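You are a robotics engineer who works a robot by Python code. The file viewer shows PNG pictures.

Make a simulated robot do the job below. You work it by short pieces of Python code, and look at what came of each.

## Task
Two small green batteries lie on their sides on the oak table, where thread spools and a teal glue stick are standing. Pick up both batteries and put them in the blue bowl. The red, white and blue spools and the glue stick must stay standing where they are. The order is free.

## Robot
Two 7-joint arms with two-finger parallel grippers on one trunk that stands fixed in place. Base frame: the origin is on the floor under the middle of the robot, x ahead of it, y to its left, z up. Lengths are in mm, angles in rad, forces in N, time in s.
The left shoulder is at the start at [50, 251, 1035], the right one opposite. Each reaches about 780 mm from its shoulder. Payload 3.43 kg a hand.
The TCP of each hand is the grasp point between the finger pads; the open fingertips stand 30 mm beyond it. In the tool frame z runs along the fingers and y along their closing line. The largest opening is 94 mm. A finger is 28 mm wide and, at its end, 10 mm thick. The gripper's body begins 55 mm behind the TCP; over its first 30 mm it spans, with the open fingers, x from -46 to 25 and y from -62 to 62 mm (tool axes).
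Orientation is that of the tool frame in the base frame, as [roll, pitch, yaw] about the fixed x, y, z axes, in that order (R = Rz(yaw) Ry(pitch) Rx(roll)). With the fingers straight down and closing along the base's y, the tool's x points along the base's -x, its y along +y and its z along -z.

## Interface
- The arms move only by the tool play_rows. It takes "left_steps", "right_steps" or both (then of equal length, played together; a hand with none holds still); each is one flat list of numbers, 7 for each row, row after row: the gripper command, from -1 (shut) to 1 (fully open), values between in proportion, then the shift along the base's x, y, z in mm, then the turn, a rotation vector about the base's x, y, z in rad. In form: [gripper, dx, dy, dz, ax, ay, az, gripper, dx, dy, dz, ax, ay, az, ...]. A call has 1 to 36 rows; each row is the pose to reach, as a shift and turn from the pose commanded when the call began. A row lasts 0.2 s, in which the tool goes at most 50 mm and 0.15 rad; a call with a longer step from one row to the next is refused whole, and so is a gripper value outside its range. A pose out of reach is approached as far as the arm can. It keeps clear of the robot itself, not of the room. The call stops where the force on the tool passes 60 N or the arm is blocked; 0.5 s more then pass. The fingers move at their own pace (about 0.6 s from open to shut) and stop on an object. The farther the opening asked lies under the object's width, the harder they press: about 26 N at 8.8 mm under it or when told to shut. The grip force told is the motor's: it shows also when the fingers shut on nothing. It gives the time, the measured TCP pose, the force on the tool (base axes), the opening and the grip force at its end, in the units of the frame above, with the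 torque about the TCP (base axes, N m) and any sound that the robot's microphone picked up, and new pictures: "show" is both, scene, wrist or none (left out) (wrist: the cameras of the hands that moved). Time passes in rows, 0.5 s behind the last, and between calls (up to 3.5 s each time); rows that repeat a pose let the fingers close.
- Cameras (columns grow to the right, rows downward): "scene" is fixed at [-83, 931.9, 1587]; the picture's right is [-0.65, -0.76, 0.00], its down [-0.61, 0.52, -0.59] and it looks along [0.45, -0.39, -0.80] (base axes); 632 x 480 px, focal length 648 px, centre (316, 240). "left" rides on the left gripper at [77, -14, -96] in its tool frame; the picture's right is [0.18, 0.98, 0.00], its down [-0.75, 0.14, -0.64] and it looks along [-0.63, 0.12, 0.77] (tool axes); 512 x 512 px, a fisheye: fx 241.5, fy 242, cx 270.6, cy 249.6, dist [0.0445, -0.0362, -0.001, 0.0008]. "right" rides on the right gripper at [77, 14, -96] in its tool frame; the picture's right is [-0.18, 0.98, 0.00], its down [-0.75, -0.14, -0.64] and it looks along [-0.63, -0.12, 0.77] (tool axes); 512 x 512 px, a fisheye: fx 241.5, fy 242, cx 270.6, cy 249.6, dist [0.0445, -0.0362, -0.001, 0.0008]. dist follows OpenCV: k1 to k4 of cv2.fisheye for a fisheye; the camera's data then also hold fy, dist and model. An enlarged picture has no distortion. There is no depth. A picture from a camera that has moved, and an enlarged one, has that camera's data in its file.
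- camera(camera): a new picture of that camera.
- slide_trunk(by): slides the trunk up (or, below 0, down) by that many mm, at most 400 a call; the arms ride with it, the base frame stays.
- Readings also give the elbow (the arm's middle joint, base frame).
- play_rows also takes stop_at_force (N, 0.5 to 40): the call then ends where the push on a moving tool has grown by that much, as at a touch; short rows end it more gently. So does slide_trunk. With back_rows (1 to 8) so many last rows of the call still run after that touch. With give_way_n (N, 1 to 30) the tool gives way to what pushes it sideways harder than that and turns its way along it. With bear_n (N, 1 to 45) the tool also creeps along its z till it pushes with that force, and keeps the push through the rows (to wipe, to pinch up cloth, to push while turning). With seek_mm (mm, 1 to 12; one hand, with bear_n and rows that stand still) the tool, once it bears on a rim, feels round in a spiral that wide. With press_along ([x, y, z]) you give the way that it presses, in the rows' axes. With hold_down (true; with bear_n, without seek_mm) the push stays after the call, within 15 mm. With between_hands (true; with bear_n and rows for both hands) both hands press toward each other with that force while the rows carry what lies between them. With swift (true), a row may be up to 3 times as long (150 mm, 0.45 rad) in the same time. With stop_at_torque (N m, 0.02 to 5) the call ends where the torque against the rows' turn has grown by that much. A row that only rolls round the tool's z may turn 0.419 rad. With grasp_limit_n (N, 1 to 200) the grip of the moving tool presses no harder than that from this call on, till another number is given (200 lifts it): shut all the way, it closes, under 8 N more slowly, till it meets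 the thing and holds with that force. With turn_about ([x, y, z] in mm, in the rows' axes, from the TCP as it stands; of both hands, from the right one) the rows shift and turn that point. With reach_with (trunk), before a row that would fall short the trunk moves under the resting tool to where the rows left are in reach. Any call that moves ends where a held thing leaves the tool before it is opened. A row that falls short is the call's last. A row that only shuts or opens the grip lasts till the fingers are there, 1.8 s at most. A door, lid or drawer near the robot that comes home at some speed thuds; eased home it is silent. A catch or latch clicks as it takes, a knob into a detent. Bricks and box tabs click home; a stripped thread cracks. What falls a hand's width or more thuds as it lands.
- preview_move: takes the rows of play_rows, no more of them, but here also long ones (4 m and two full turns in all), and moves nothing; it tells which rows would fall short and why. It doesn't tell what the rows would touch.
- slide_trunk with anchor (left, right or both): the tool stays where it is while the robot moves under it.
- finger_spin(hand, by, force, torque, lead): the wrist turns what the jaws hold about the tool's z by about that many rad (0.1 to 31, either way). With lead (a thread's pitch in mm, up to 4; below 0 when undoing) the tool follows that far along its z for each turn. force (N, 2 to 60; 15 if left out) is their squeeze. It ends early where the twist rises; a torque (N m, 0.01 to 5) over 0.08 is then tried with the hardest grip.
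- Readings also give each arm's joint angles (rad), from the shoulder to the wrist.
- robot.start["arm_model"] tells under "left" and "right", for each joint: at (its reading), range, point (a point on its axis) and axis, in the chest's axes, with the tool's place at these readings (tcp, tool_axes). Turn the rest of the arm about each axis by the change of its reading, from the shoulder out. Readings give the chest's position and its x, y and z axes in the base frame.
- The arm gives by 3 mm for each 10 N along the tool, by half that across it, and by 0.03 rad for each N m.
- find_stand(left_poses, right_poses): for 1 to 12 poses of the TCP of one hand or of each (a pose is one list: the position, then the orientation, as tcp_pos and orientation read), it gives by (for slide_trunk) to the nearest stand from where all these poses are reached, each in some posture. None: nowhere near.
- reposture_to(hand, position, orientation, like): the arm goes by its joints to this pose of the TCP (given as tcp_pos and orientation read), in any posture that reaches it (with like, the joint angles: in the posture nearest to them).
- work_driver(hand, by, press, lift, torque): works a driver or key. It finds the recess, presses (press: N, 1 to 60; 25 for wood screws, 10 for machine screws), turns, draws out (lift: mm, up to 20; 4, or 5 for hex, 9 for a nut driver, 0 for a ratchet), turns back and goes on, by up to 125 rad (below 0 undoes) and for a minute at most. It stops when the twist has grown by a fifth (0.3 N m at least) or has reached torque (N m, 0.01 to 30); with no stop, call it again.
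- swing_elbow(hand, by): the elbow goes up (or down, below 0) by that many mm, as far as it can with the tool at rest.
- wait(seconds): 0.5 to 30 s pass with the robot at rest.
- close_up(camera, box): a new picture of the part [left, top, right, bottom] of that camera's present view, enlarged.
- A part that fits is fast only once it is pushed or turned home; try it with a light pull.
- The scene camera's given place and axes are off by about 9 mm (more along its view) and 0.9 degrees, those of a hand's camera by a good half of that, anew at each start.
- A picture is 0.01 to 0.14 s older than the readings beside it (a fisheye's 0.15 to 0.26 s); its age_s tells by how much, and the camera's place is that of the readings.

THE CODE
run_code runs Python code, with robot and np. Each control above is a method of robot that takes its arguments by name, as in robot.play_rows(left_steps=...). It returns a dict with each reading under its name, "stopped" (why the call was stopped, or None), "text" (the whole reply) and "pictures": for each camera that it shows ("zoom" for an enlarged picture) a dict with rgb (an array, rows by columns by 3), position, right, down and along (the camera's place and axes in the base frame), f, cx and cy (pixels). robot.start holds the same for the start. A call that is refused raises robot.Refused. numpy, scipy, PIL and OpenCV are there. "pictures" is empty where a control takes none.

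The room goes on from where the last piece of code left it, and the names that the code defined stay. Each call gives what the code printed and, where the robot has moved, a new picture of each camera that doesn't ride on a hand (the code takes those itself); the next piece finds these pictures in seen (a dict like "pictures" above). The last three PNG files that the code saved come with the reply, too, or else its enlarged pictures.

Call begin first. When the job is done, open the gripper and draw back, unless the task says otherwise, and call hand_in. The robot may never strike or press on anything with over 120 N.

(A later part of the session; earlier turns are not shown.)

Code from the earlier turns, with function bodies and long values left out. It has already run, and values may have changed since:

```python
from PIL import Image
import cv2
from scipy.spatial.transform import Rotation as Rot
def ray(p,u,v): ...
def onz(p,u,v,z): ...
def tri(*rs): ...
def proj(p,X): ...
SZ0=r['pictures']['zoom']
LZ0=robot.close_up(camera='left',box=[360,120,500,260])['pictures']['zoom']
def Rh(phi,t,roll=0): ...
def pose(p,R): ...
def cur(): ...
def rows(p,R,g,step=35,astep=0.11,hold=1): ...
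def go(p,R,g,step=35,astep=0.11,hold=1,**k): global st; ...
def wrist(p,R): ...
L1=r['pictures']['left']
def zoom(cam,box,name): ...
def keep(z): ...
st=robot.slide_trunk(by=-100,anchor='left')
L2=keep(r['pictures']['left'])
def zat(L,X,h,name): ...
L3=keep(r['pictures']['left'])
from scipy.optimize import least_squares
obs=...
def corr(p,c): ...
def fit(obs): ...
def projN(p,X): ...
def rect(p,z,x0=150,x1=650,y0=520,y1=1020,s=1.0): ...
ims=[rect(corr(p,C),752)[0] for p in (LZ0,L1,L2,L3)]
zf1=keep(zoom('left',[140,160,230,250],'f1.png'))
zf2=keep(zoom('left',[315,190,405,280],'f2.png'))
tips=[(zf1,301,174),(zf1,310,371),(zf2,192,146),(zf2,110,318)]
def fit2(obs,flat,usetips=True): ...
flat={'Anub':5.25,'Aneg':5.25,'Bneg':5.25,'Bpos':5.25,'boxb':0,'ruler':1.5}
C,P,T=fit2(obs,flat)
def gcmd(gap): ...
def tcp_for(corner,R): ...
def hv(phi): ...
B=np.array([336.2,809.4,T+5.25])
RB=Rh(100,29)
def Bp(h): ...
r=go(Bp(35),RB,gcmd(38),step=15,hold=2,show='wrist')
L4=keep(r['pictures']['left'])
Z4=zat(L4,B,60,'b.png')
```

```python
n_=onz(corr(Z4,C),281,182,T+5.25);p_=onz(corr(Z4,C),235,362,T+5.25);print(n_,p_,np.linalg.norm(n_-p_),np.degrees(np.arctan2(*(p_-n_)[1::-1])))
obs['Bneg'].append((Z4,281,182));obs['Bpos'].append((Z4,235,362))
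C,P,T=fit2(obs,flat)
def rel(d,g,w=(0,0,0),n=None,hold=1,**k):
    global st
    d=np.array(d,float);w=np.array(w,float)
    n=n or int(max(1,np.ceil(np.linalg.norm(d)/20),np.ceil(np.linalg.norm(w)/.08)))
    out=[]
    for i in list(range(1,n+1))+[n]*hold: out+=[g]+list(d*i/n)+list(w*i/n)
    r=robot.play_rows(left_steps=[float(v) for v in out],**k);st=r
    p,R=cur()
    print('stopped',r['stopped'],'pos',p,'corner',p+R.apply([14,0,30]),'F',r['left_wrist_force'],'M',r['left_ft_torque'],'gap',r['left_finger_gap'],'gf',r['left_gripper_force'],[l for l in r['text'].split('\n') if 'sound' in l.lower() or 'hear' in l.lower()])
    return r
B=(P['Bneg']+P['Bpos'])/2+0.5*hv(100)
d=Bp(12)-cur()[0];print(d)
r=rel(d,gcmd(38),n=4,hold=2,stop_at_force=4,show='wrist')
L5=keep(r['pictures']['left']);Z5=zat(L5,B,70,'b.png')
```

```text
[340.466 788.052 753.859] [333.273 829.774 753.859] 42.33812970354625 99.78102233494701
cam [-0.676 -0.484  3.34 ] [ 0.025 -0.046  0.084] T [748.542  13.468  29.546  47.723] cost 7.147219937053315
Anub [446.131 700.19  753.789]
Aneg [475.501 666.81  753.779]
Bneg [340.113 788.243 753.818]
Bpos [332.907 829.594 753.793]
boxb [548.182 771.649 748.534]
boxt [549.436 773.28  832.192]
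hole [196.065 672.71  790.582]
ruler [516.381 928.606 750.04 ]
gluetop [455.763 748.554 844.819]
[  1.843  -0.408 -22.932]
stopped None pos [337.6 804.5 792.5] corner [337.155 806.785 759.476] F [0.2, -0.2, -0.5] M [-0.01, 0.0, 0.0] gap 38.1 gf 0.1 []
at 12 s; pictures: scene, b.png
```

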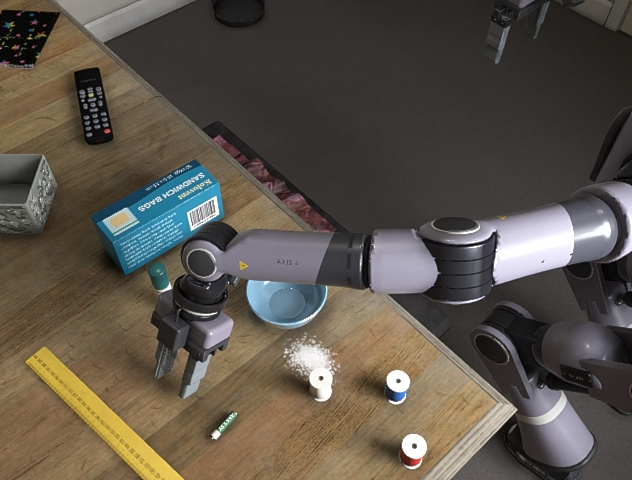

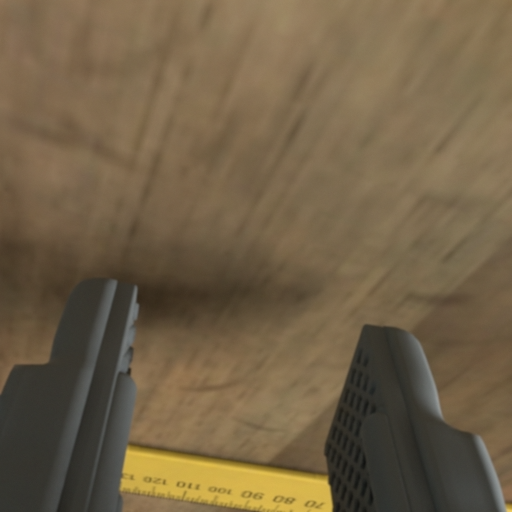

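```python
print(r['text'])
Za=zoom('scene',[140,340,320,477],'s0.png')
r=rel([0,0,60],gcmd(38),n=4,hold=2,show='both')
Zb=zoom('scene',[140,340,320,477],'s1.png')
L6=keep(r['pictures']['left']);Image.fromarray(L6['rgb']).save('l.png')
```

```text
time: 12.3
left_tcp_pos: [337.6, 804.5, 792.5]
left_orientation: [3.14, 0.507, -1.399]
left_wrist_force: [0.2, -0.2, -0.5]
left_mean force: [0.07, 0.04, 0.04]
left_ft_torque: [-0.01, 0.0, 0.0]
left_finger_gap: 38.1
left_gripper_force: 0.1
left_joint angles: [-0.731, 1.915, 0.241, 0.815, 1.634, -1.192, 1.239]
left_elbow: [131.2, 529.2, 1003.4]
right_tcp_pos: [400.9, 43.6, 935.6]
right_orientation: [3.14, 0.0, -3.141]
right_wrist_force: [0.0, 0.5, 0.4]
right_mean force: [-0.21, -0.07, -0.13]
right_ft_torque: [0.02, 0.03, 0.0]
right_finger_gap: 94.2
right_gripper_force: 0.0
right_joint angles: [1.866, -0.045, -1.285, 1.262, -1.36, 1.911, -1.756]
right_elbow: [331.2, -217.6, 1022.3]
left joints allow a turn about the tool's z of: [4.189, -1.745]
trunk travel left (down, up): [-150.0, 282.0]
chest position: [0.4, 0.6, 935.0]
chest axes: [[1.0, 0.0, 0.0], [0.0, 1.0, -0.0001], [0.0, 0.0001, 1.0]]
stopped None pos [335.6 806.  853.2] corner [335.26  808.237 820.171] F [0.4, -0.6, -0.1] M [0.06, 0.01, 0.02] gap 38.1 gf 0.0 []
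at 14 s; pictures: scene, s0.png, s1.png, l.png
```

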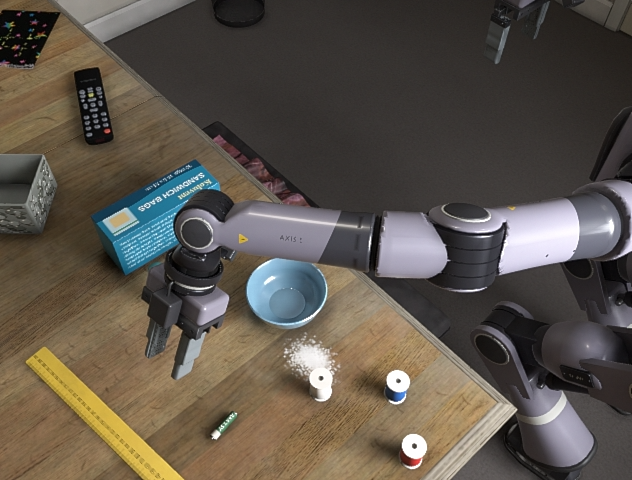

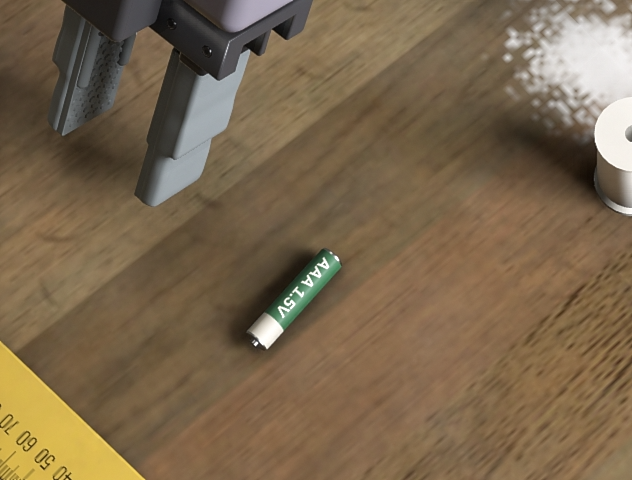

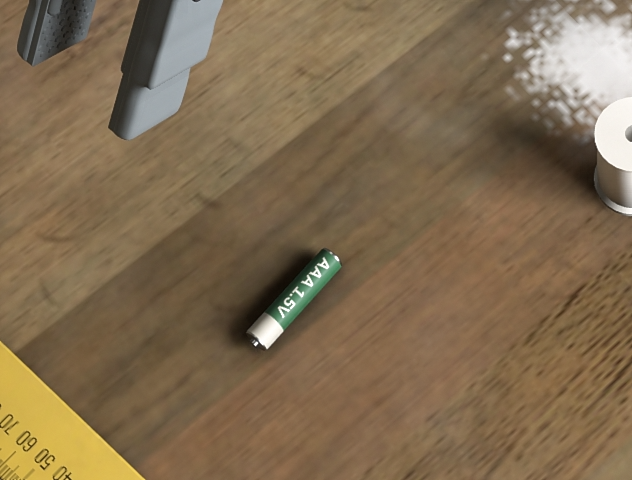

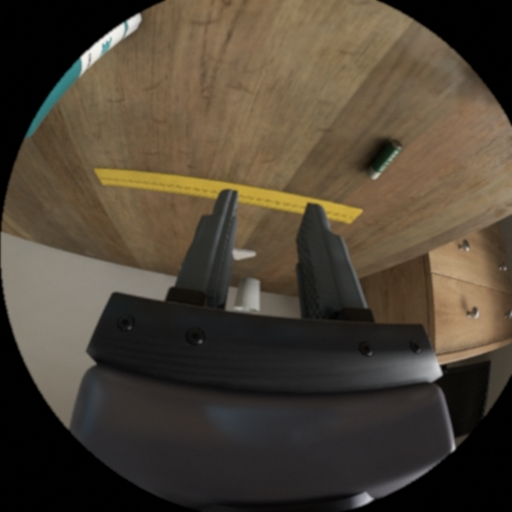

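```python
Z6=keep(zoom('left',[340,115,430,205],'b.png'))
print(onz(corr(L6,C),395,145,T+5.25),onz(corr(L6,C),374,175,T+5.25))
# scene, offset by its known error at the old place
e=P['Bneg']-onz(SZ0,204,358,T+5.25);print(e)
print(onz(Zb,331,257,T+5.25)+e,onz(Zb,256,342,T+5.25)+e)
```

```text
[250.744 784.642 753.792] [241.384 823.494 753.792]
[ 14.166 -17.023   0.026]
[251.258 783.111 753.818] [242.974 823.864 753.818]
at 14 s; pictures: b.png
```

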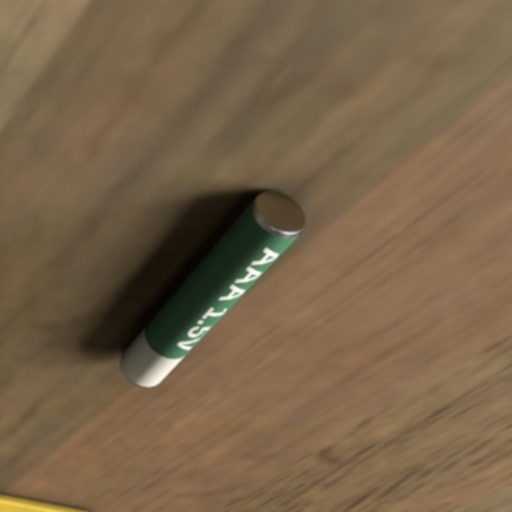

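```python
n_=onz(corr(Z6,C),279,213,T+5.25);p_=onz(corr(Z6,C),146,366,T+5.25);phi=np.degrees(np.arctan2(*(p_-n_)[1::-1]));print(n_,p_,np.linalg.norm(n_-p_),phi)
B=(n_+p_)/2+.5*hv(phi);RB=Rh(phi,19)
def Bp(h): c=B-4.5*hv(phi);c[2]=T+h;return tcp_for(c,RB)
for h in (70,30,0):
    w=wrist(Bp(h),RB);print(Bp(h),w,np.linalg.norm(w-[50,251,935]))
print(robot.preview_move(left_steps=rows(Bp(70),RB,1))['text'])
go(Bp(70),RB,gcmd(38),step=20)
r=go(Bp(25),RB,gcmd(38),step=12,hold=2,show='wrist')
L7=keep(r['pictures']['left']);Image.fromarray(L7['rgb']).save('l.png')
Z7=zat(L7,B,60,'b.png')
```

```text
[250.427 782.676 753.792] [242.943 823.234 753.792] 41.24283165247385 100.45514007079676
[246.781 802.434 851.466] [ 258.006  741.603 1031.114] 541.4759739813732
[246.781 802.434 811.466] [258.006 741.603 991.114] 535.8237523542616
[246.781 802.434 781.466] [258.006 741.603 961.114] 533.5168610062332
every row is in reach
stopped None pos [249.0, 800.4, 849.0] err [ 2.219 -2.034 -2.466] aerr [0.136 0.333 0.009] F [-0.1, 0.8, -1.0] gap 38.1 gf 0.0 elbow [49.8, 543.0, 990.7] chest [-0.2, 0.1, 932.5] q [0.302, 1.777, -0.297, 0.939, 1.428, -1.536, 1.058]
stopped None pos [244.5, 802.0, 808.0] err [-2.281 -0.434  1.534] aerr [-0.107  0.068  0.105] F [0.2, 0.5, 0.3] gap 38.1 gf 0.1 elbow [46.4, 545.1, 982.8] chest [-0.2, 0.1, 932.5] q [0.431, 1.763, -0.552, 0.977, 1.485, -1.421, 1.094]
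at 16 s; pictures: scene, l.png, b.png
```

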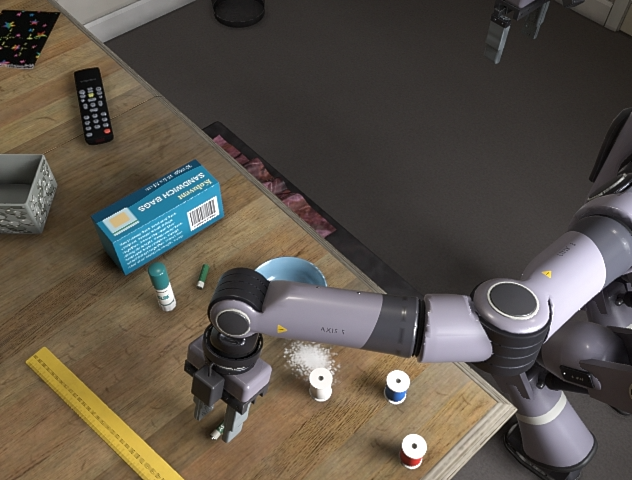

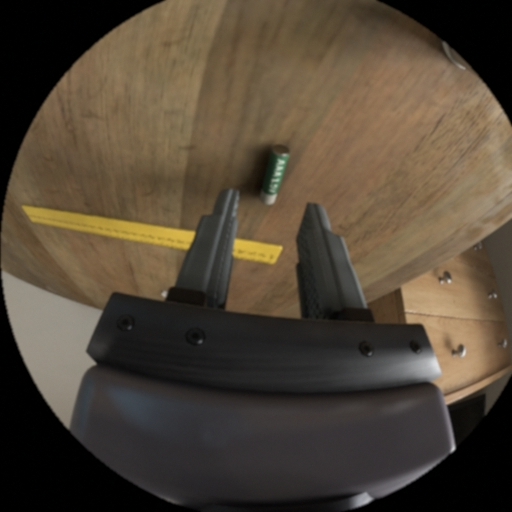

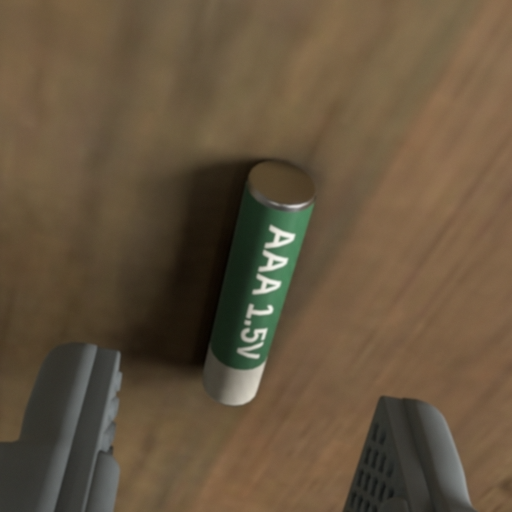

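```python
n_=onz(corr(Z7,C),281,185,T+5.25);p_=onz(corr(Z7,C),231,383,T+5.25);print(n_,p_,np.linalg.norm(n_-p_),np.degrees(np.arctan2(*(p_-n_)[1::-1])))
B=(n_+p_)/2+.5*hv(phi)
d=Bp(8)-cur()[0];print(d)
r=rel(d,gcmd(38),n=4,hold=1,stop_at_force=3)
if not r['stopped']:
    r=rel([0,0,-13],gcmd(38),n=13,hold=1,stop_at_force=2.5,show='wrist')
L8=keep(robot.camera(camera='left')['pictures']['left']);Z8=zat(L8,B,70,'b.png')
```

```text
[250.174 784.941 753.792] [242.704 827.039 753.792] 42.75569790164712 100.062009103426
[  2.035   3.469 -18.534]
stopped None pos [248.7 805.3 790.3] corner [249.361 801.839 757.382] F [-1.1, -1.2, 0.9] M [0.02, 0.0, -0.01] gap 38.1 gf 0.0 []
stopped stopped in row 10 (left hand): the force on the tool changed by as much as was asked; the commanded pose now lies on the row's line, as far along as the tool got pos [247.  806.3 781.8] corner [247.661 802.839 748.882] F [-0.2, -0.2, 1.0] M [0.01, -0.02, -0.01] gap 37.6 gf 0.0 []
at 20 s; pictures: scene, b.png
```

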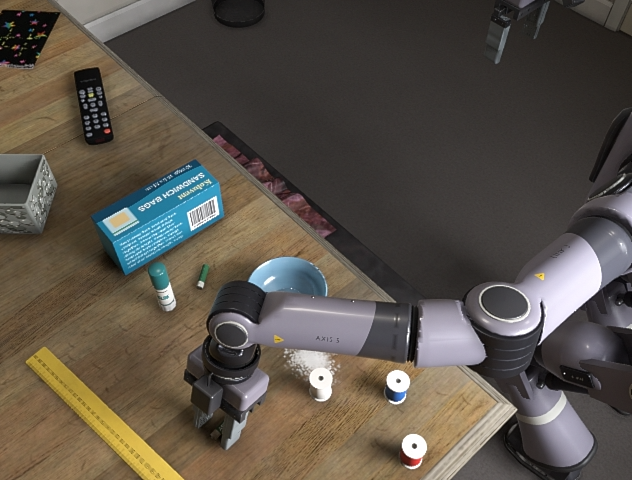

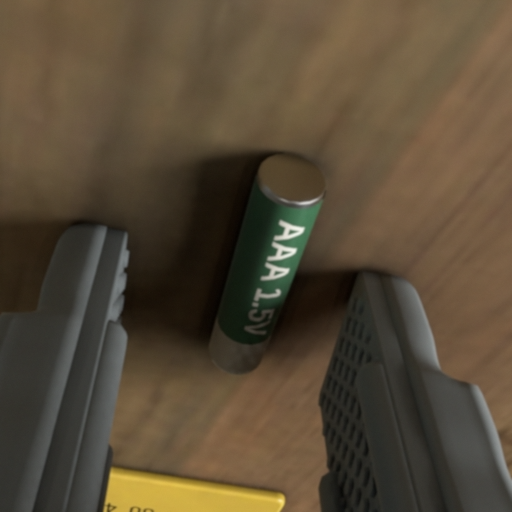

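```python
r=rel([-0.5,0,0.7],gcmd(38),n=1,hold=0)
r=rel([0,0,0],-1,n=1,hold=6,grasp_limit_n=18)
L9=keep(robot.camera(camera='left')['pictures']['left']);Z9=zat(L9,B,70,'b.png')
if 5<r['left_finger_gap']<13:
    r=rel([0,0,30],-1,n=5,hold=1,show='wrist')
    Z10=zoom('left',[200,130,340,270],'c.png')
```

```text
stopped None pos [247.  806.3 781.8] corner [247.661 802.839 748.882] F [0.0, 0.5, 0.3] M [0.0, -0.01, 0.05] gap 37.6 gf 0.0 []
stopped None pos [246.9 806.3 781.9] corner [247.561 802.839 748.982] F [-0.1, -0.3, -0.6] M [0.03, -0.01, 0.0] gap 8.8 gf 17.3 []
stopped None pos [247.4 806.7 813. ] corner [248.02  803.265 780.079] F [0.2, 0.9, -0.5] M [0.0, -0.01, 0.0] gap 8.8 gf 16.8 []
at 25 s; pictures: scene, b.png, c.png
```

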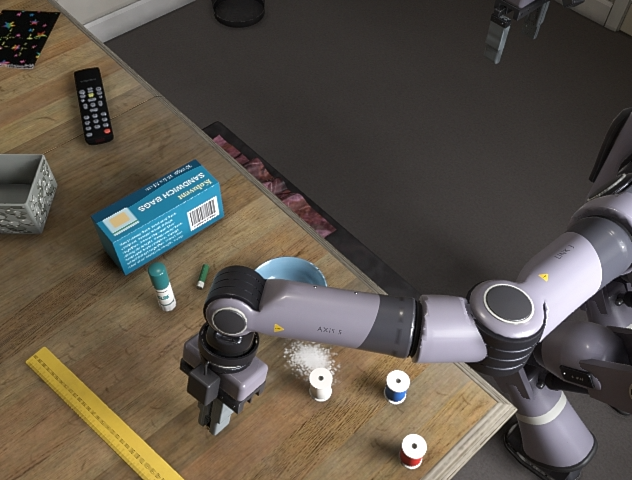

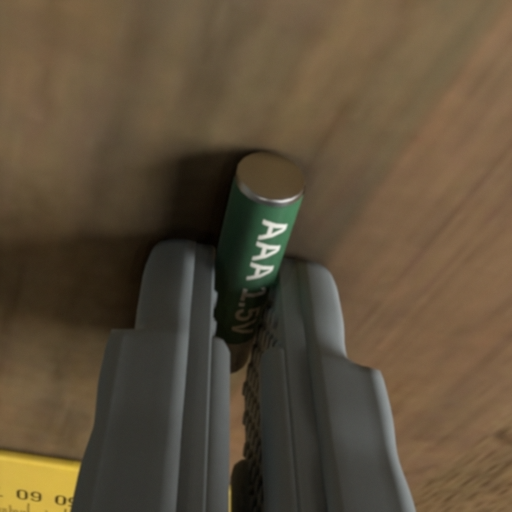

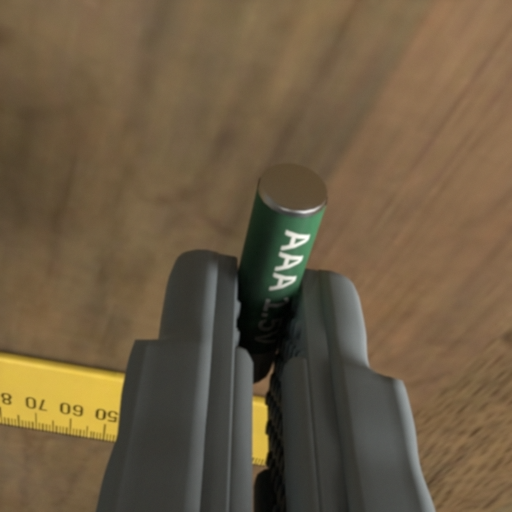

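```python
r=rel([0,-10,75],-1,n=5,hold=0)
BW=np.array([334.,614.,0]);RB2=Rh(100,19)
c=BW+10*hv(190)-4.5*hv(100);c[2]=845
print(robot.preview_move(left_steps=rows(tcp_for(c,RB2),RB2,-1))['text'])
r=go(tcp_for(c,RB2),RB2,-1,step=20,hold=2,show='wrist')
L11=keep(r['pictures']['left']);Image.fromarray(L11['rgb']).save('l.png')
im,_=rect(corr(L11,C),753,x0=254,x1=414,y0=534,y1=694,s=0.3);Image.fromarray(im).save('r.png')
```

```text
stopped None pos [246.8 796.  888.5] corner [247.42  792.565 855.579] F [-0.7, -0.7, 0.1] M [0.01, 0.01, 0.02] gap 8.8 gf 17.1 []
every row is in reach
stopped None pos [324.7, 610.9, 877.7] err [ 0.369 -0.349 -0.224] aerr [ 0.009 -0.251  0.159] F [0.7, 0.8, 0.4] gap 8.8 gf 17.3 elbow [48.3, 534.8, 1021.9] chest [0.4, -0.1, 932.8] q [0.244, 1.869, -0.129, 1.628, 1.539, -1.73, 1.721]
at 29 s; pictures: scene, l.png, r.png
```

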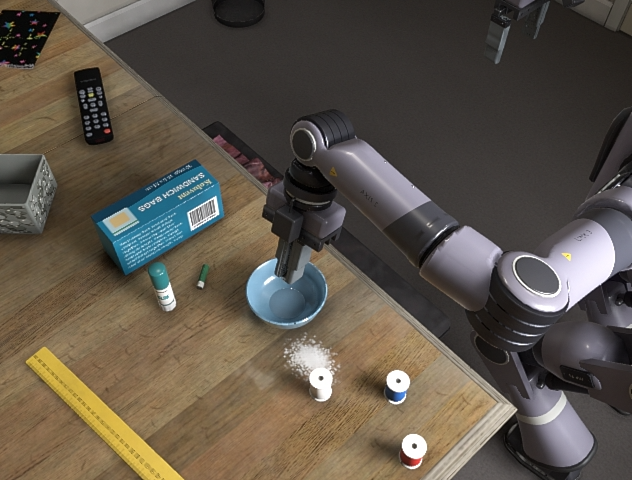

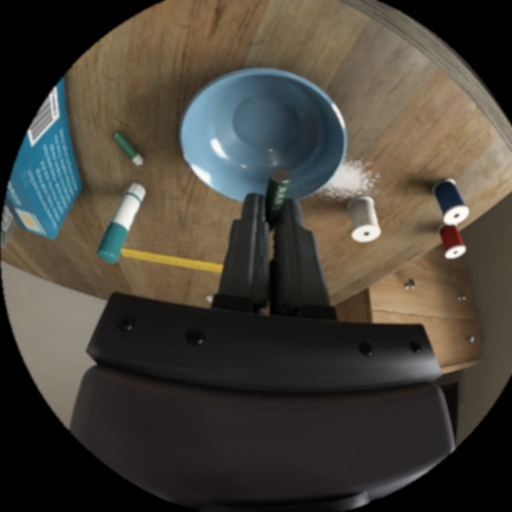

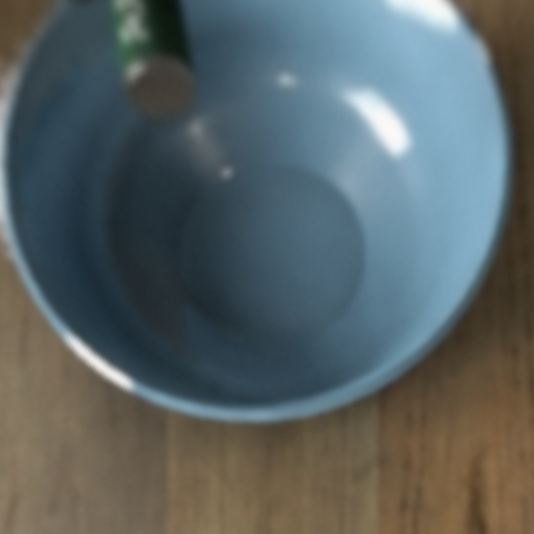

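```python
BW=np.array([335.8,617.,0])
c=BW+10*hv(190)-4.5*hv(100);c[2]=772
d=tcp_for(c,RB2)-cur()[0]
r=rel(d,-1,n=8,hold=1,stop_at_force=3)
if not r['stopped']:
    r=rel([0,0,-24],-1,n=20,hold=1,stop_at_force=2)
L12=keep(robot.camera(camera='left')['pictures']['left']);Z12=zoom('left',[180,110,360,290],'b.png')
```

```text
stopped None pos [326.1 616.  804.3] corner [326.817 612.582 771.379] F [0.1, 0.3, 0.6] M [0.01, -0.01, 0.02] gap 8.8 gf 17.2 []
stopped stopped in row 15 (left hand): the force on the tool changed by as much as was asked; the commanded pose now lies on the row's line, as far along as the tool got pos [325.7 615.3 790. ] corner [326.417 611.882 757.079] F [0.5, -0.5, 0.6] M [-0.01, -0.02, -0.01] gap 8.8 gf 17.2 []
at 36 s; pictures: scene, b.png
```

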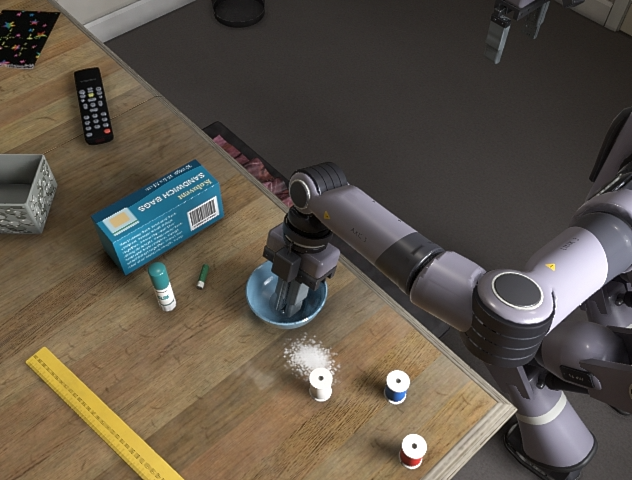

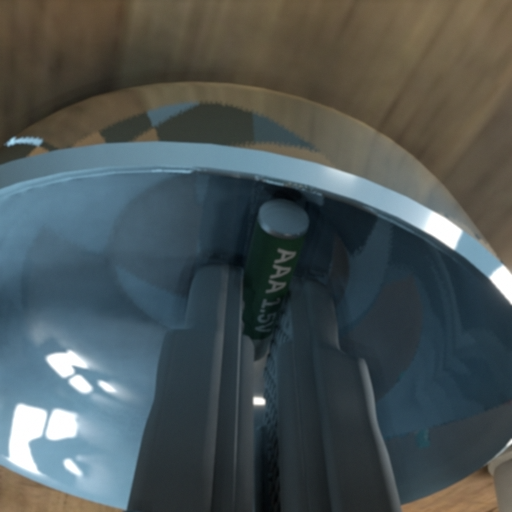

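```python
r=rel([0,0,1.2],-1,n=1,hold=0)
r=rel([0,0,0],gcmd(17),n=1,hold=4)
r=rel([0,0,20],gcmd(17),n=4,hold=0)
r=rel([0,0,95],gcmd(17),n=5,hold=2,show='wrist')
L13=keep(r['pictures']['left']);Image.fromarray(L13['rgb']).save('l.png')
Z13=zat(L13,[336,617,760],60,'b.png')
Z13a=zat(L13,[460,700,755],60,'a.png')
```

```text
stopped None pos [325.  614.1 792.2] corner [325.717 610.682 759.279] F [0.3, 0.4, -0.1] M [-0.04, 0.02, -0.02] gap 8.8 gf 17.1 []
stopped None pos [325.7 613.9 792. ] corner [326.417 610.482 759.079] F [0.5, 0.1, 0.1] M [-0.03, -0.02, 0.0] gap 16.8 gf 0.0 []
stopped None pos [326.4 613.4 812. ] corner [327.122 609.95  779.082] F [0.0, 0.0, 0.4] M [-0.04, 0.03, 0.0] gap 16.8 gf 0.0 []
stopped None pos [326.3 615.9 906.4] corner [327.022 612.45  873.482] F [0.3, -0.7, -0.1] M [0.0, 0.0, 0.01] gap 16.8 gf 0.1 []
at 41 s; pictures: scene, l.png, b.png, a.png
```

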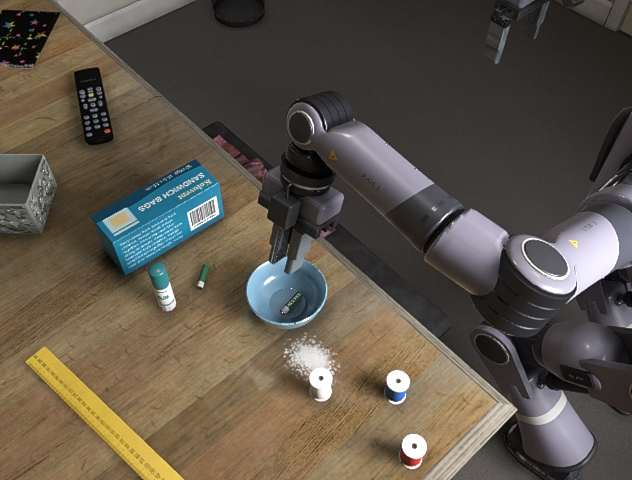

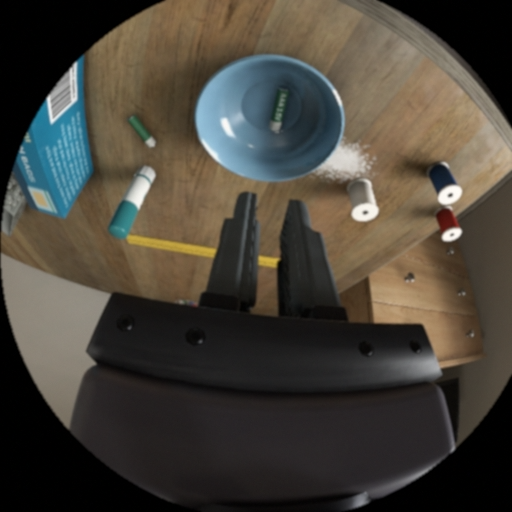

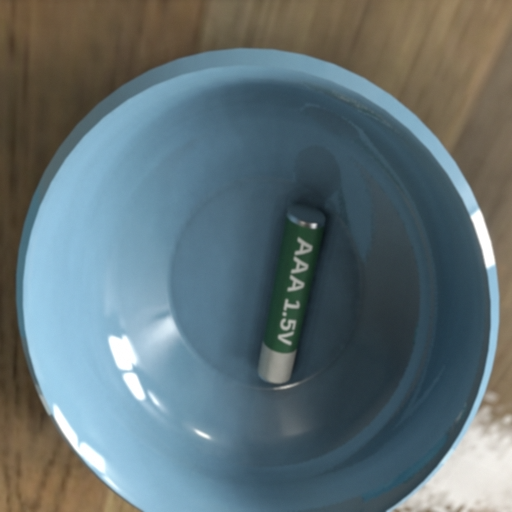

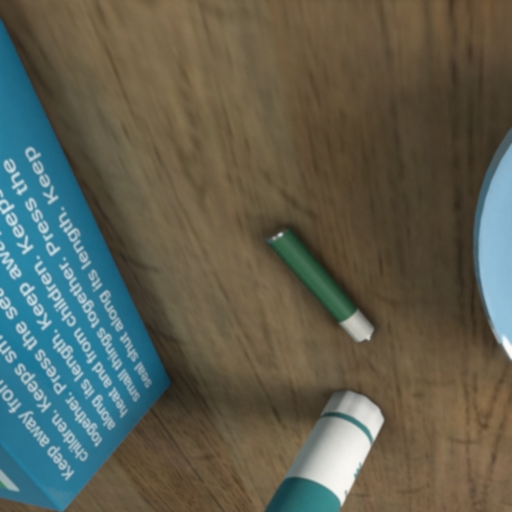

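```python
print(onz(corr(Z13a,C),368,337,T+5.25),onz(corr(Z13a,C),278,237,T+5.25))
print('box',onz(corr(Z13a,C),171,382,T),onz(corr(Z13a,C),0,22,T),onz(corr(L1,C),141,110,T),onz(corr(L2,C),141,124,T))
A=(P['Anub']+P['Aneg'])/2;GL=np.array([456.,749.])
def RA_(phi,t,s): return Rh(phi,t)*Rot.from_euler('x',np.radians(s))
def grid(xr,yr,zr): return np.array(np.meshgrid(*[np.linspace(a,b,14) for a,b in(xr,yr,zr)])).reshape(3,-1).T
def clear(p,R,gap=28):
    parts={'body':grid((-46,25),(-62,62),(-85,-55)),'main':np.r_[grid((-25,25),(-62,62),(-110,-55)),grid((-50,0),(-22,22),(-110,-55))],'fing':grid((-14,14),(-gap/2-18,gap/2+18),(-55,30)),'cam':np.array([[77,-14,-96.]])}
    o={}
    for k,G in parts.items():
        W=p+R.apply(G)
        dg=np.hypot(np.maximum(np.linalg.norm(W[:,:2]-GL,axis=1)-12,0),np.maximum(W[:,2]-851,0)).min()
        db=np.linalg.norm(np.maximum(np.maximum(np.array([543,580,700])-W,W-np.array([620,775,833])),0),axis=1).min()
        dw=np.hypot(np.maximum(np.linalg.norm(W[:,:2]-[335,616],axis=1)-60,0),np.maximum(W[:,2]-800,0)).min()
        o[k]=(round(dg),round(db),round(dw))
    return o
for phi,t,s in [(131,14,0),(131,14,4),(131,14,6),(131,14,8),(131,14,10),(122,15,2),(122,15,4),(122,15,6),(122,15,8)]:
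    R=RA_(phi,t,s);c=A-5*hv(phi);c[2]=T+2;p=tcp_for(c,R);w=wrist(p,R)
    print(phi,t,s,R.apply([0,0,1]),round(np.linalg.norm(w-[50,251,933]),1),clear(p,R))
    print('   ',robot.preview_move(left_steps=rows(p+[0,0,0],R,1,step=60,astep=.2))['text'])
```

```text
[446.316 699.397 753.792] [474.469 667.605 753.792]
box [546.969 770.023 748.542] [543.199 634.48  748.542] [546.067 583.553 748.542] [543.813 578.747 748.542]
131 14 0 [-0.159  0.183 -0.97 ] 594.9 {'body': (8, 11, 46), 'main': (12, 11, 46), 'fing': (19, 41, 48), 'cam': (139, 26, 151)}
    left hand would fall short: row 4, 5 (row 4: joint 1 at its end (1 is at the shoulder); short by 18.0 mm and 0.052 rad; no clear posture reaches the last pose from here; it does with the tool turned by [0.175, -0.192, -0.07] rad about the base axes; with reach_with the robot looks for a place from which the rows are in reach)
131 14 4 [-0.106  0.228 -0.968] 579.6 {'body': (9, 16, 39), 'main': (16, 16, 39), 'fing': (20, 46, 46), 'cam': (141, 29, 145)}
    every row is in reach
131 14 6 [-0.079  0.25  -0.965] 571.9 {'body': (10, 18, 36), 'main': (19, 18, 36), 'fing': (20, 48, 44), 'cam': (142, 31, 142)}
    every row is in reach
131 14 8 [-0.052  0.272 -0.961] 564.2 {'body': (10, 20, 32), 'main': (22, 20, 32), 'fing': (20, 50, 43), 'cam': (144, 33, 139)}
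    every row is in reach
131 14 10 [-0.025  0.294 -0.956] 556.6 {'body': (11, 23, 29), 'main': (24, 23, 29), 'fing': (21, 52, 41), 'cam': (145, 35, 136)}
    every row is in reach
122 15 2 [-0.107  0.238 -0.965] 579.7 {'body': (15, 12, 40), 'main': (14, 12, 40), 'fing': (24, 43, 49), 'cam': (146, 32, 138)}
    every row is in reach
122 15 4 [-0.078  0.256 -0.964] 572.2 {'body': (16, 14, 36), 'main': (16, 14, 36), 'fing': (25, 46, 47), 'cam': (147, 35, 135)}
    every row is in reach
122 15 6 [-0.048  0.274 -0.961] 564.6 {'body': (16, 17, 33), 'main': (18, 17, 33), 'fing': (25, 48, 45), 'cam': (148, 38, 132)}
    every row is in reach
122 15 8 [-0.018  0.291 -0.957] 557.1 {'body': (17, 20, 29), 'main': (20, 20, 29), 'fing': (25, 51, 44), 'cam': (149, 41, 129)}
    every row is in reach
at 41 s; pictures: scene
```

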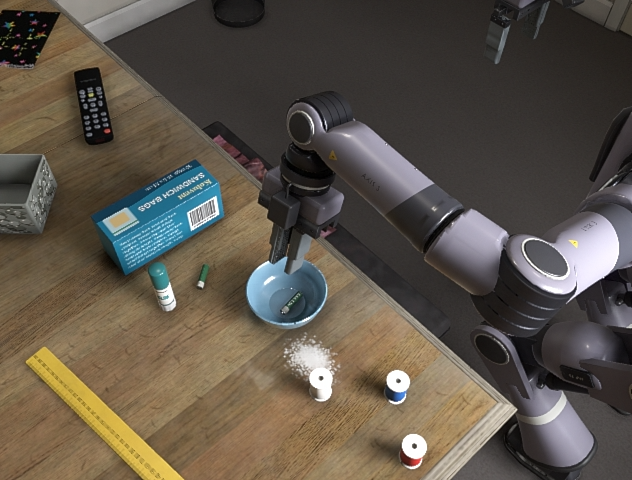

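```python
phiA=126;RA=RA_(phiA,15,5.5);zA=RA.apply([0,0,1])
def Ap(h):
    c=A-5*hv(phiA);c[2]=T+2.3;return tcp_for(c,RA)-zA*h/abs(zA[2])
for h in (115,70,35,0): print(h,Ap(h),round(np.linalg.norm(wrist(Ap(h),RA)-[50,251,933]),1),clear(Ap(h),RA))
print(robot.preview_move(left_steps=rows(Ap(115),RA,1))['text'])
r=go(Ap(115),RA,gcmd(28),step=20,hold=2,show='wrist')
L14=keep(r['pictures']['left']);Image.fromarray(L14['rgb']).save('l.png')
print(robot.preview_move(left_steps=rows(Ap(0),RA,1,step=12))['text'])
```

```text
115 [466.861 650.785 898.31 ] 574.2 {'body': (125, 118, 146), 'main': (125, 118, 146), 'fing': (60, 57, 81), 'cam': (216, 140, 221)}
70 [463.402 663.177 853.31 ] 569.4 {'body': (78, 73, 101), 'main': (79, 73, 101), 'fing': (42, 47, 50), 'cam': (182, 96, 184)}
35 [460.713 672.815 818.31 ] 568.4 {'body': (43, 40, 67), 'main': (45, 40, 67), 'fing': (32, 47, 45), 'cam': (161, 62, 159)}
0 [458.023 682.453 783.31 ] 569.6 {'body': (14, 16, 35), 'main': (18, 16, 35), 'fing': (23, 47, 45), 'cam': (146, 33, 138)}
every row is in reach
stopped None pos [467.1, 649.1, 898.8] err [ 0.239 -1.685  0.49 ] aerr [-0.096 -0.043  0.148] F [-0.4, 0.2, -0.4] gap 27.8 gf 0.0 elbow [230.5, 456.8, 1048.0] chest [-0.7, -0.2, 934.4] q [-0.927, 2.339, 0.456, 0.565, 2.035, -1.587, 1.716]
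every row is in reach
at 43 s; pictures: scene, l.png
```

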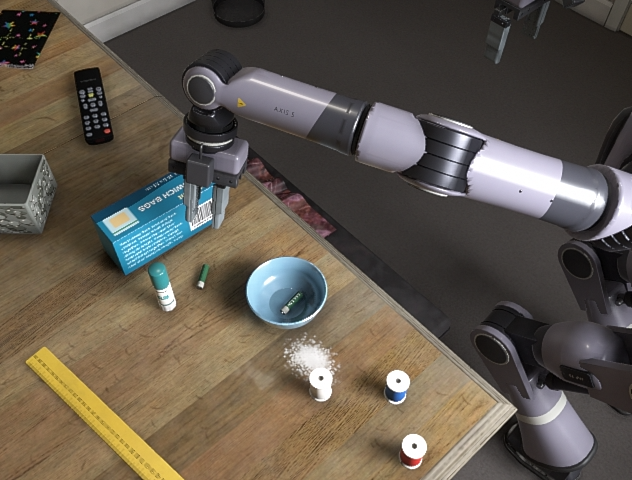

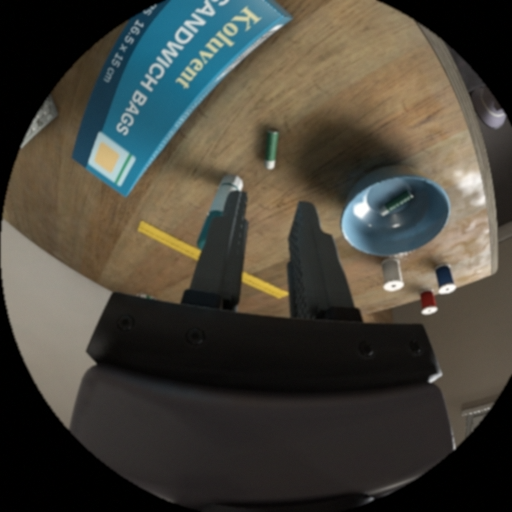

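```python
r=rel(Ap(28)-cur()[0],gcmd(28),n=10,hold=2,stop_at_force=3,show='wrist')
print(r['left_joint angles'],np.degrees((cur()[1]*RA.inv()).as_rotvec()),cur()[0]-Ap(28))
L15=keep(r['pictures']['left']);Image.fromarray(L15['rgb']).save('l.png')
Z15=zat(L15,A,65,'a.png')
zoom('scene',[110,150,290,330],'s.png');
```

```text
stopped None pos [458.2 674.8 811.3] corner [463.964 671.763 778.842] F [0.1, 0.4, -0.1] M [0.0, 0.0, 0.01] gap 27.8 gf 0.1 []
[-1.052, 2.239, 0.466, 0.646, 2.032, -1.401, 1.747] [-0.096 -0.043  0.148] [-1.975  0.058 -0.01 ]
at 47 s; pictures: scene, l.png, a.png, s.png
```

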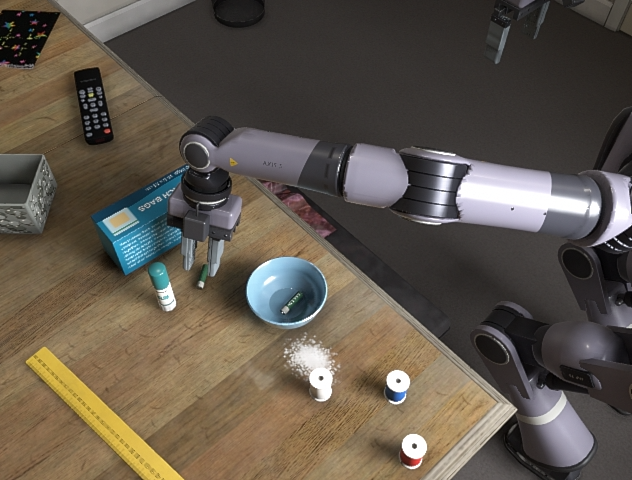

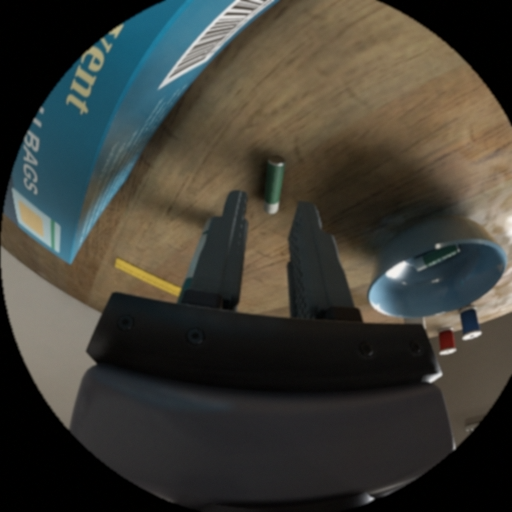

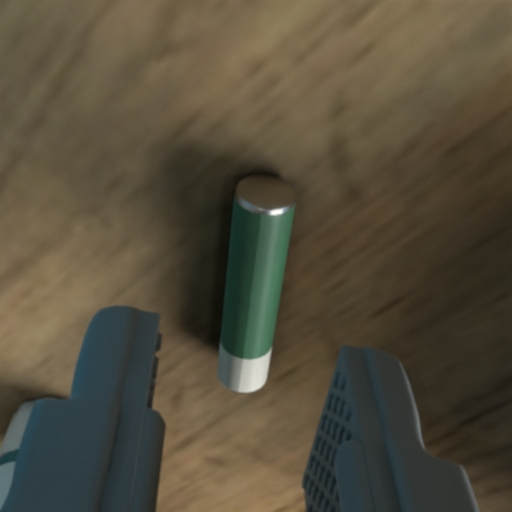

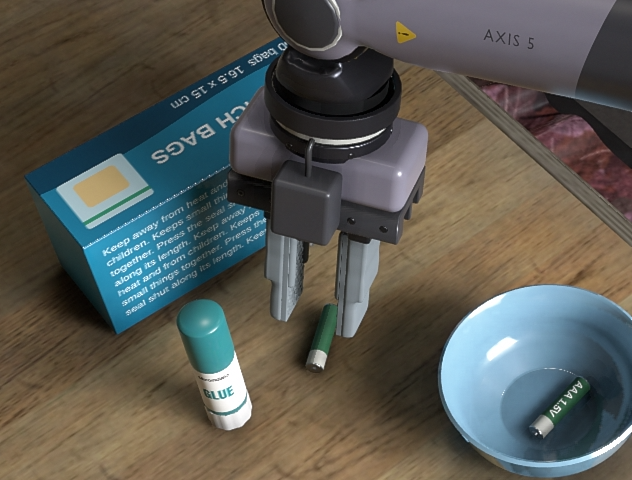

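```python
n_=onz(corr(Z15,C),265,193,T+5.25);p_=onz(corr(Z15,C),244,375,T+5.25);print(n_,p_,np.linalg.norm(n_-p_),np.degrees(np.arctan2(*(p_-n_)[1::-1])),A)
A=((n_+p_)/2+.5*hv(131)+A)/2
d=Ap(8)-cur()[0];print(d)
r=rel(d,gcmd(28),n=5,hold=1,stop_at_force=3)
print(r['left_joint angles'],np.degrees((cur()[1]*RA.inv()).as_rotvec()),cur()[0]-Ap(8))
if not r['stopped']:
    r=rel(zA*12,gcmd(28),n=12,hold=1,stop_at_force=2.5)
print(r['left_joint angles'],np.degrees((cur()[1]*RA.inv()).as_rotvec()),cur()[0]-Ap(0))
L16=keep(robot.camera(camera='left')['pictures']['left']);Z16=zat(L16,A,70,'a.png')
zoom('scene',[110,170,270,330],'s.png');
```

```text
[473.79  669.281 753.792] [446.03  702.056 753.792] 42.952082591946386 130.26436842754657 [460.816 683.5   753.784]
[ -0.179   6.723 -19.99 ]
stopped None pos [459.2 681.6 789.6] corner [464.964 678.563 757.142] F [-0.4, 0.7, 0.5] M [-0.02, -0.05, 0.02] gap 27.8 gf 0.1 []
[-1.126, 2.238, 0.485, 0.602, 2.053, -1.367, 1.724] [-0.096 -0.043  0.148] [ 1.179  0.077 -1.71 ]
stopped stopped in row 9 (left hand): the force on the tool changed by as much as was asked; the commanded pose now lies on the row's line, as far along as the tool got pos [458.8 682.8 784.7] corner [464.526 679.815 752.23 ] F [0.1, 0.2, 0.9] M [0.01, 0.04, 0.03] gap 27.8 gf 0.0 []
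[-1.14, 2.234, 0.489, 0.6, 2.056, -1.356, 1.724] [-0.004  0.025  0.148] [ 1.394 -0.926  1.39 ]
at 51 s; pictures: scene, a.png, s.png
```

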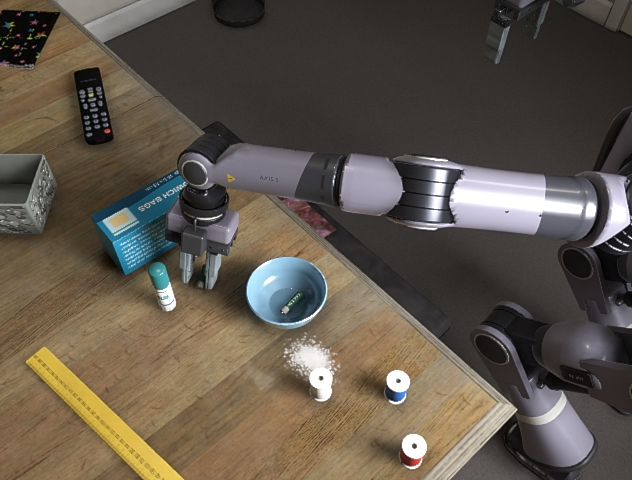

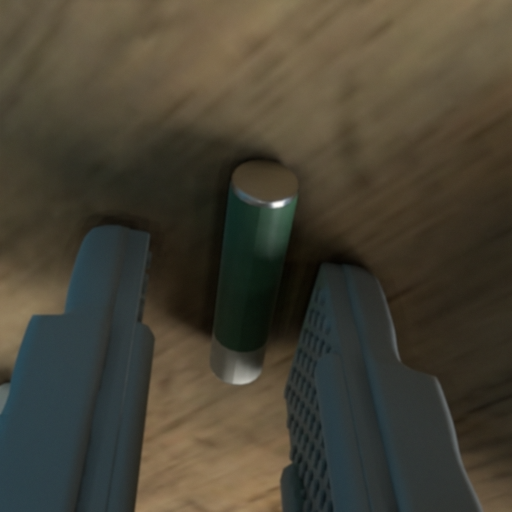

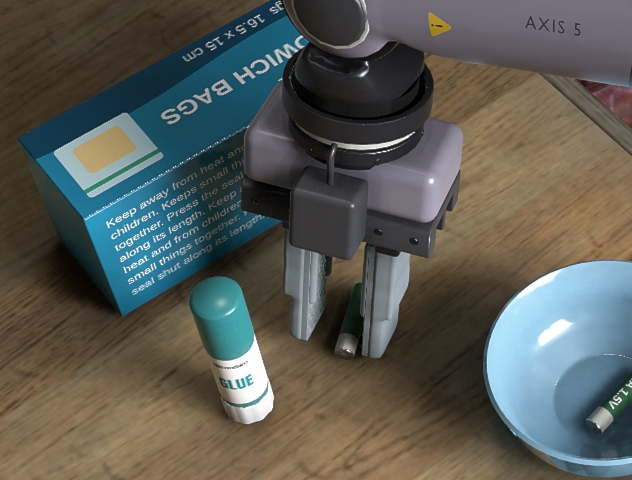

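```python
r=rel([0,0,-0.7],gcmd(16),n=3,hold=2)
r=rel([0,0,0],-1,n=1,hold=6,grasp_limit_n=18)
L17=keep(robot.camera(camera='left')['pictures']['left']);zoom('left',[200,130,340,270],'b.png')
if 5<r['left_finger_gap']<13:
    r=rel(-zA*25,-1,n=5,hold=1)
    zoom('left',[200,130,340,270],'c.png')
```

```text
stopped None pos [458.4 683.  784.2] corner [464.164 679.963 751.742] F [0.6, 0.6, 1.8] M [-0.04, 0.01, 0.07] gap 16.8 gf 0.1 []
stopped None pos [457.4 682.7 784.4] corner [463.139 679.646 751.939] F [0.2, 0.6, 0.1] M [-0.02, 0.01, -0.02] gap 9.0 gf 16.3 []
stopped None pos [461.3 676.9 809. ] corner [467.064 673.863 776.542] F [0.0, -0.8, -0.3] M [-0.01, 0.0, -0.02] gap 9.0 gf 16.2 []
at 56 s; pictures: scene, b.png, c.png
```

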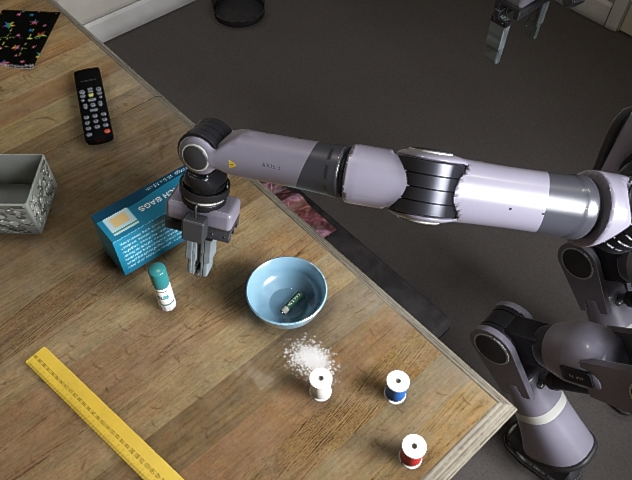

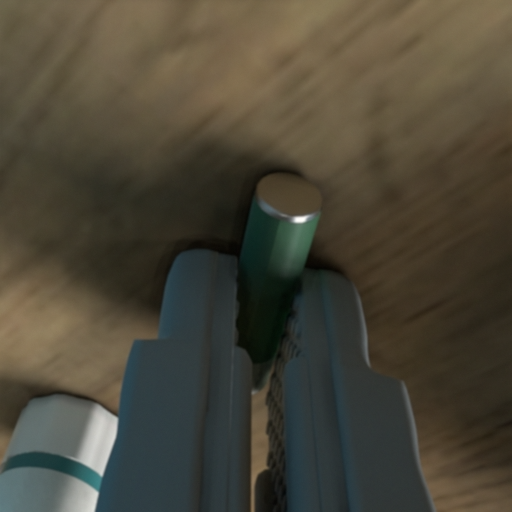

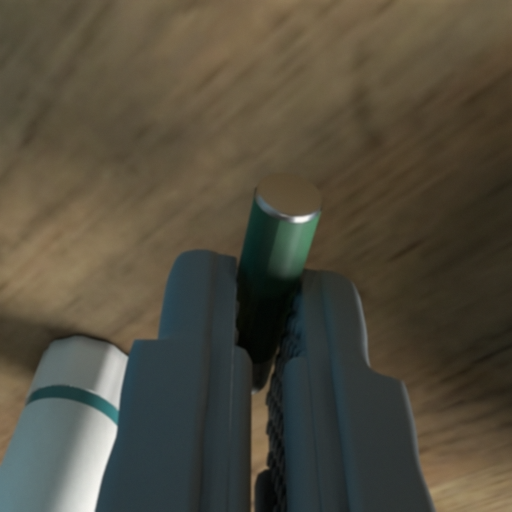

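```python
r=rel(-zA*85,-1,n=7,hold=0)
RA2=Rh(100,15)
c=BW+12*hv(10)-5*hv(100);c[2]=850
print(robot.preview_move(left_steps=rows(tcp_for(c,RA2),RA2,-1))['text'])
r=go(tcp_for(c,RA2),RA2,-1,step=15,astep=.06,hold=2,show='wrist')
L18=keep(r['pictures']['left']);Image.fromarray(L18['rgb']).save('l.png')
Z18=zat(L18,[336,617,760],60,'b.png')
im,_=rect(corr(Z18,C),760,x0=286,x1=386,y0=567,y1=667,s=0.2);Image.fromarray(im).save('r.png')
```

```text
stopped None pos [466.6 654.4 890.7] corner [472.364 651.363 858.242] F [0.8, 0.0, -0.5] M [-0.02, 0.02, -0.01] gap 9.0 gf 16.9 []
every row is in reach
stopped None pos [348.2, 620.9, 880.9] err [ 0.714  1.069 -1.701] aerr [0.062 0.044 0.081] F [0.3, 0.0, -0.2] gap 9.0 gf 16.8 elbow [72.4, 534.8, 1027.7] chest [-0.6, -0.1, 934.7] q [-0.044, 1.876, 0.133, 1.457, 1.606, -1.71, 1.646]
at 60 s; pictures: scene, l.png, b.png, r.png
```

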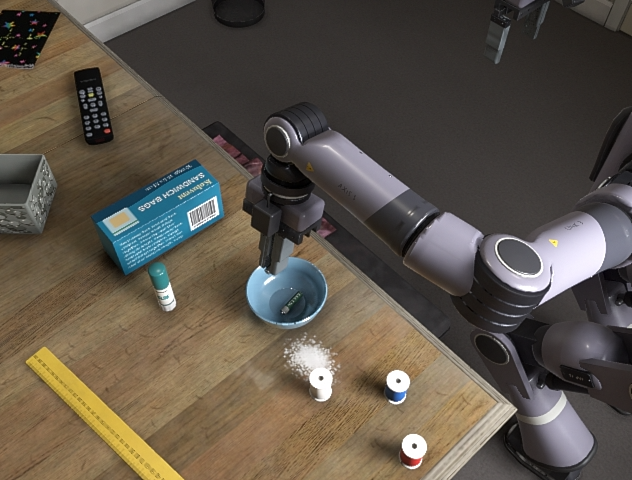

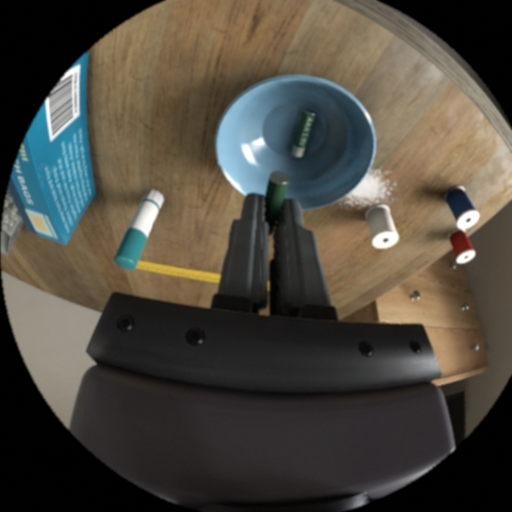

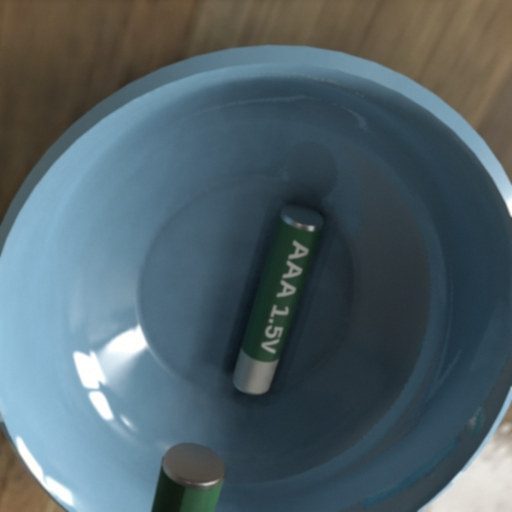

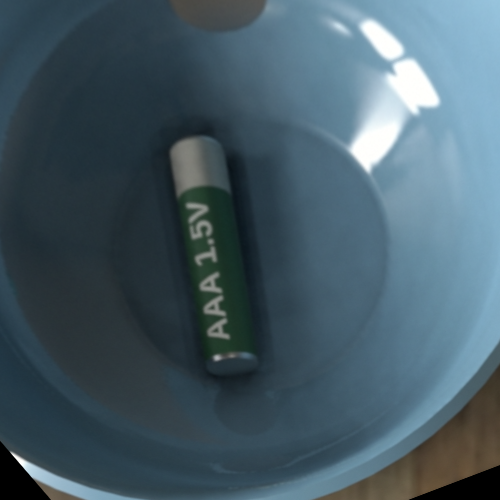

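```python
c=np.array([336,616,0.])+15.5*hv(10)-4*hv(100);c[2]=778
r=rel(tcp_for(c,RA2)-cur()[0],-1,n=8,hold=1,stop_at_force=3)
if not r['stopped']:
    r=rel([0,0,-24],-1,n=20,hold=1,stop_at_force=2)
zoom('left',[180,110,360,290],'b.png');zoom('scene',[230,240,350,340],'s.png');
```

```text
stopped None pos [350.4 619.3 810.8] corner [351.335 613.591 778.203] F [0.0, -0.5, 0.1] M [-0.02, 0.03, 0.0] gap 9.0 gf 16.9 []
stopped stopped in row 19 (left hand): the force on the tool changed by as much as was asked; the commanded pose now lies on the row's line, as far along as the tool got pos [351.3 619.4 789.7] corner [352.283 613.766 757.092] F [0.1, -0.3, -0.4] M [0.0, 0.01, 0.0] gap 9.0 gf 16.5 []
at 68 s; pictures: scene, b.png, s.png
```

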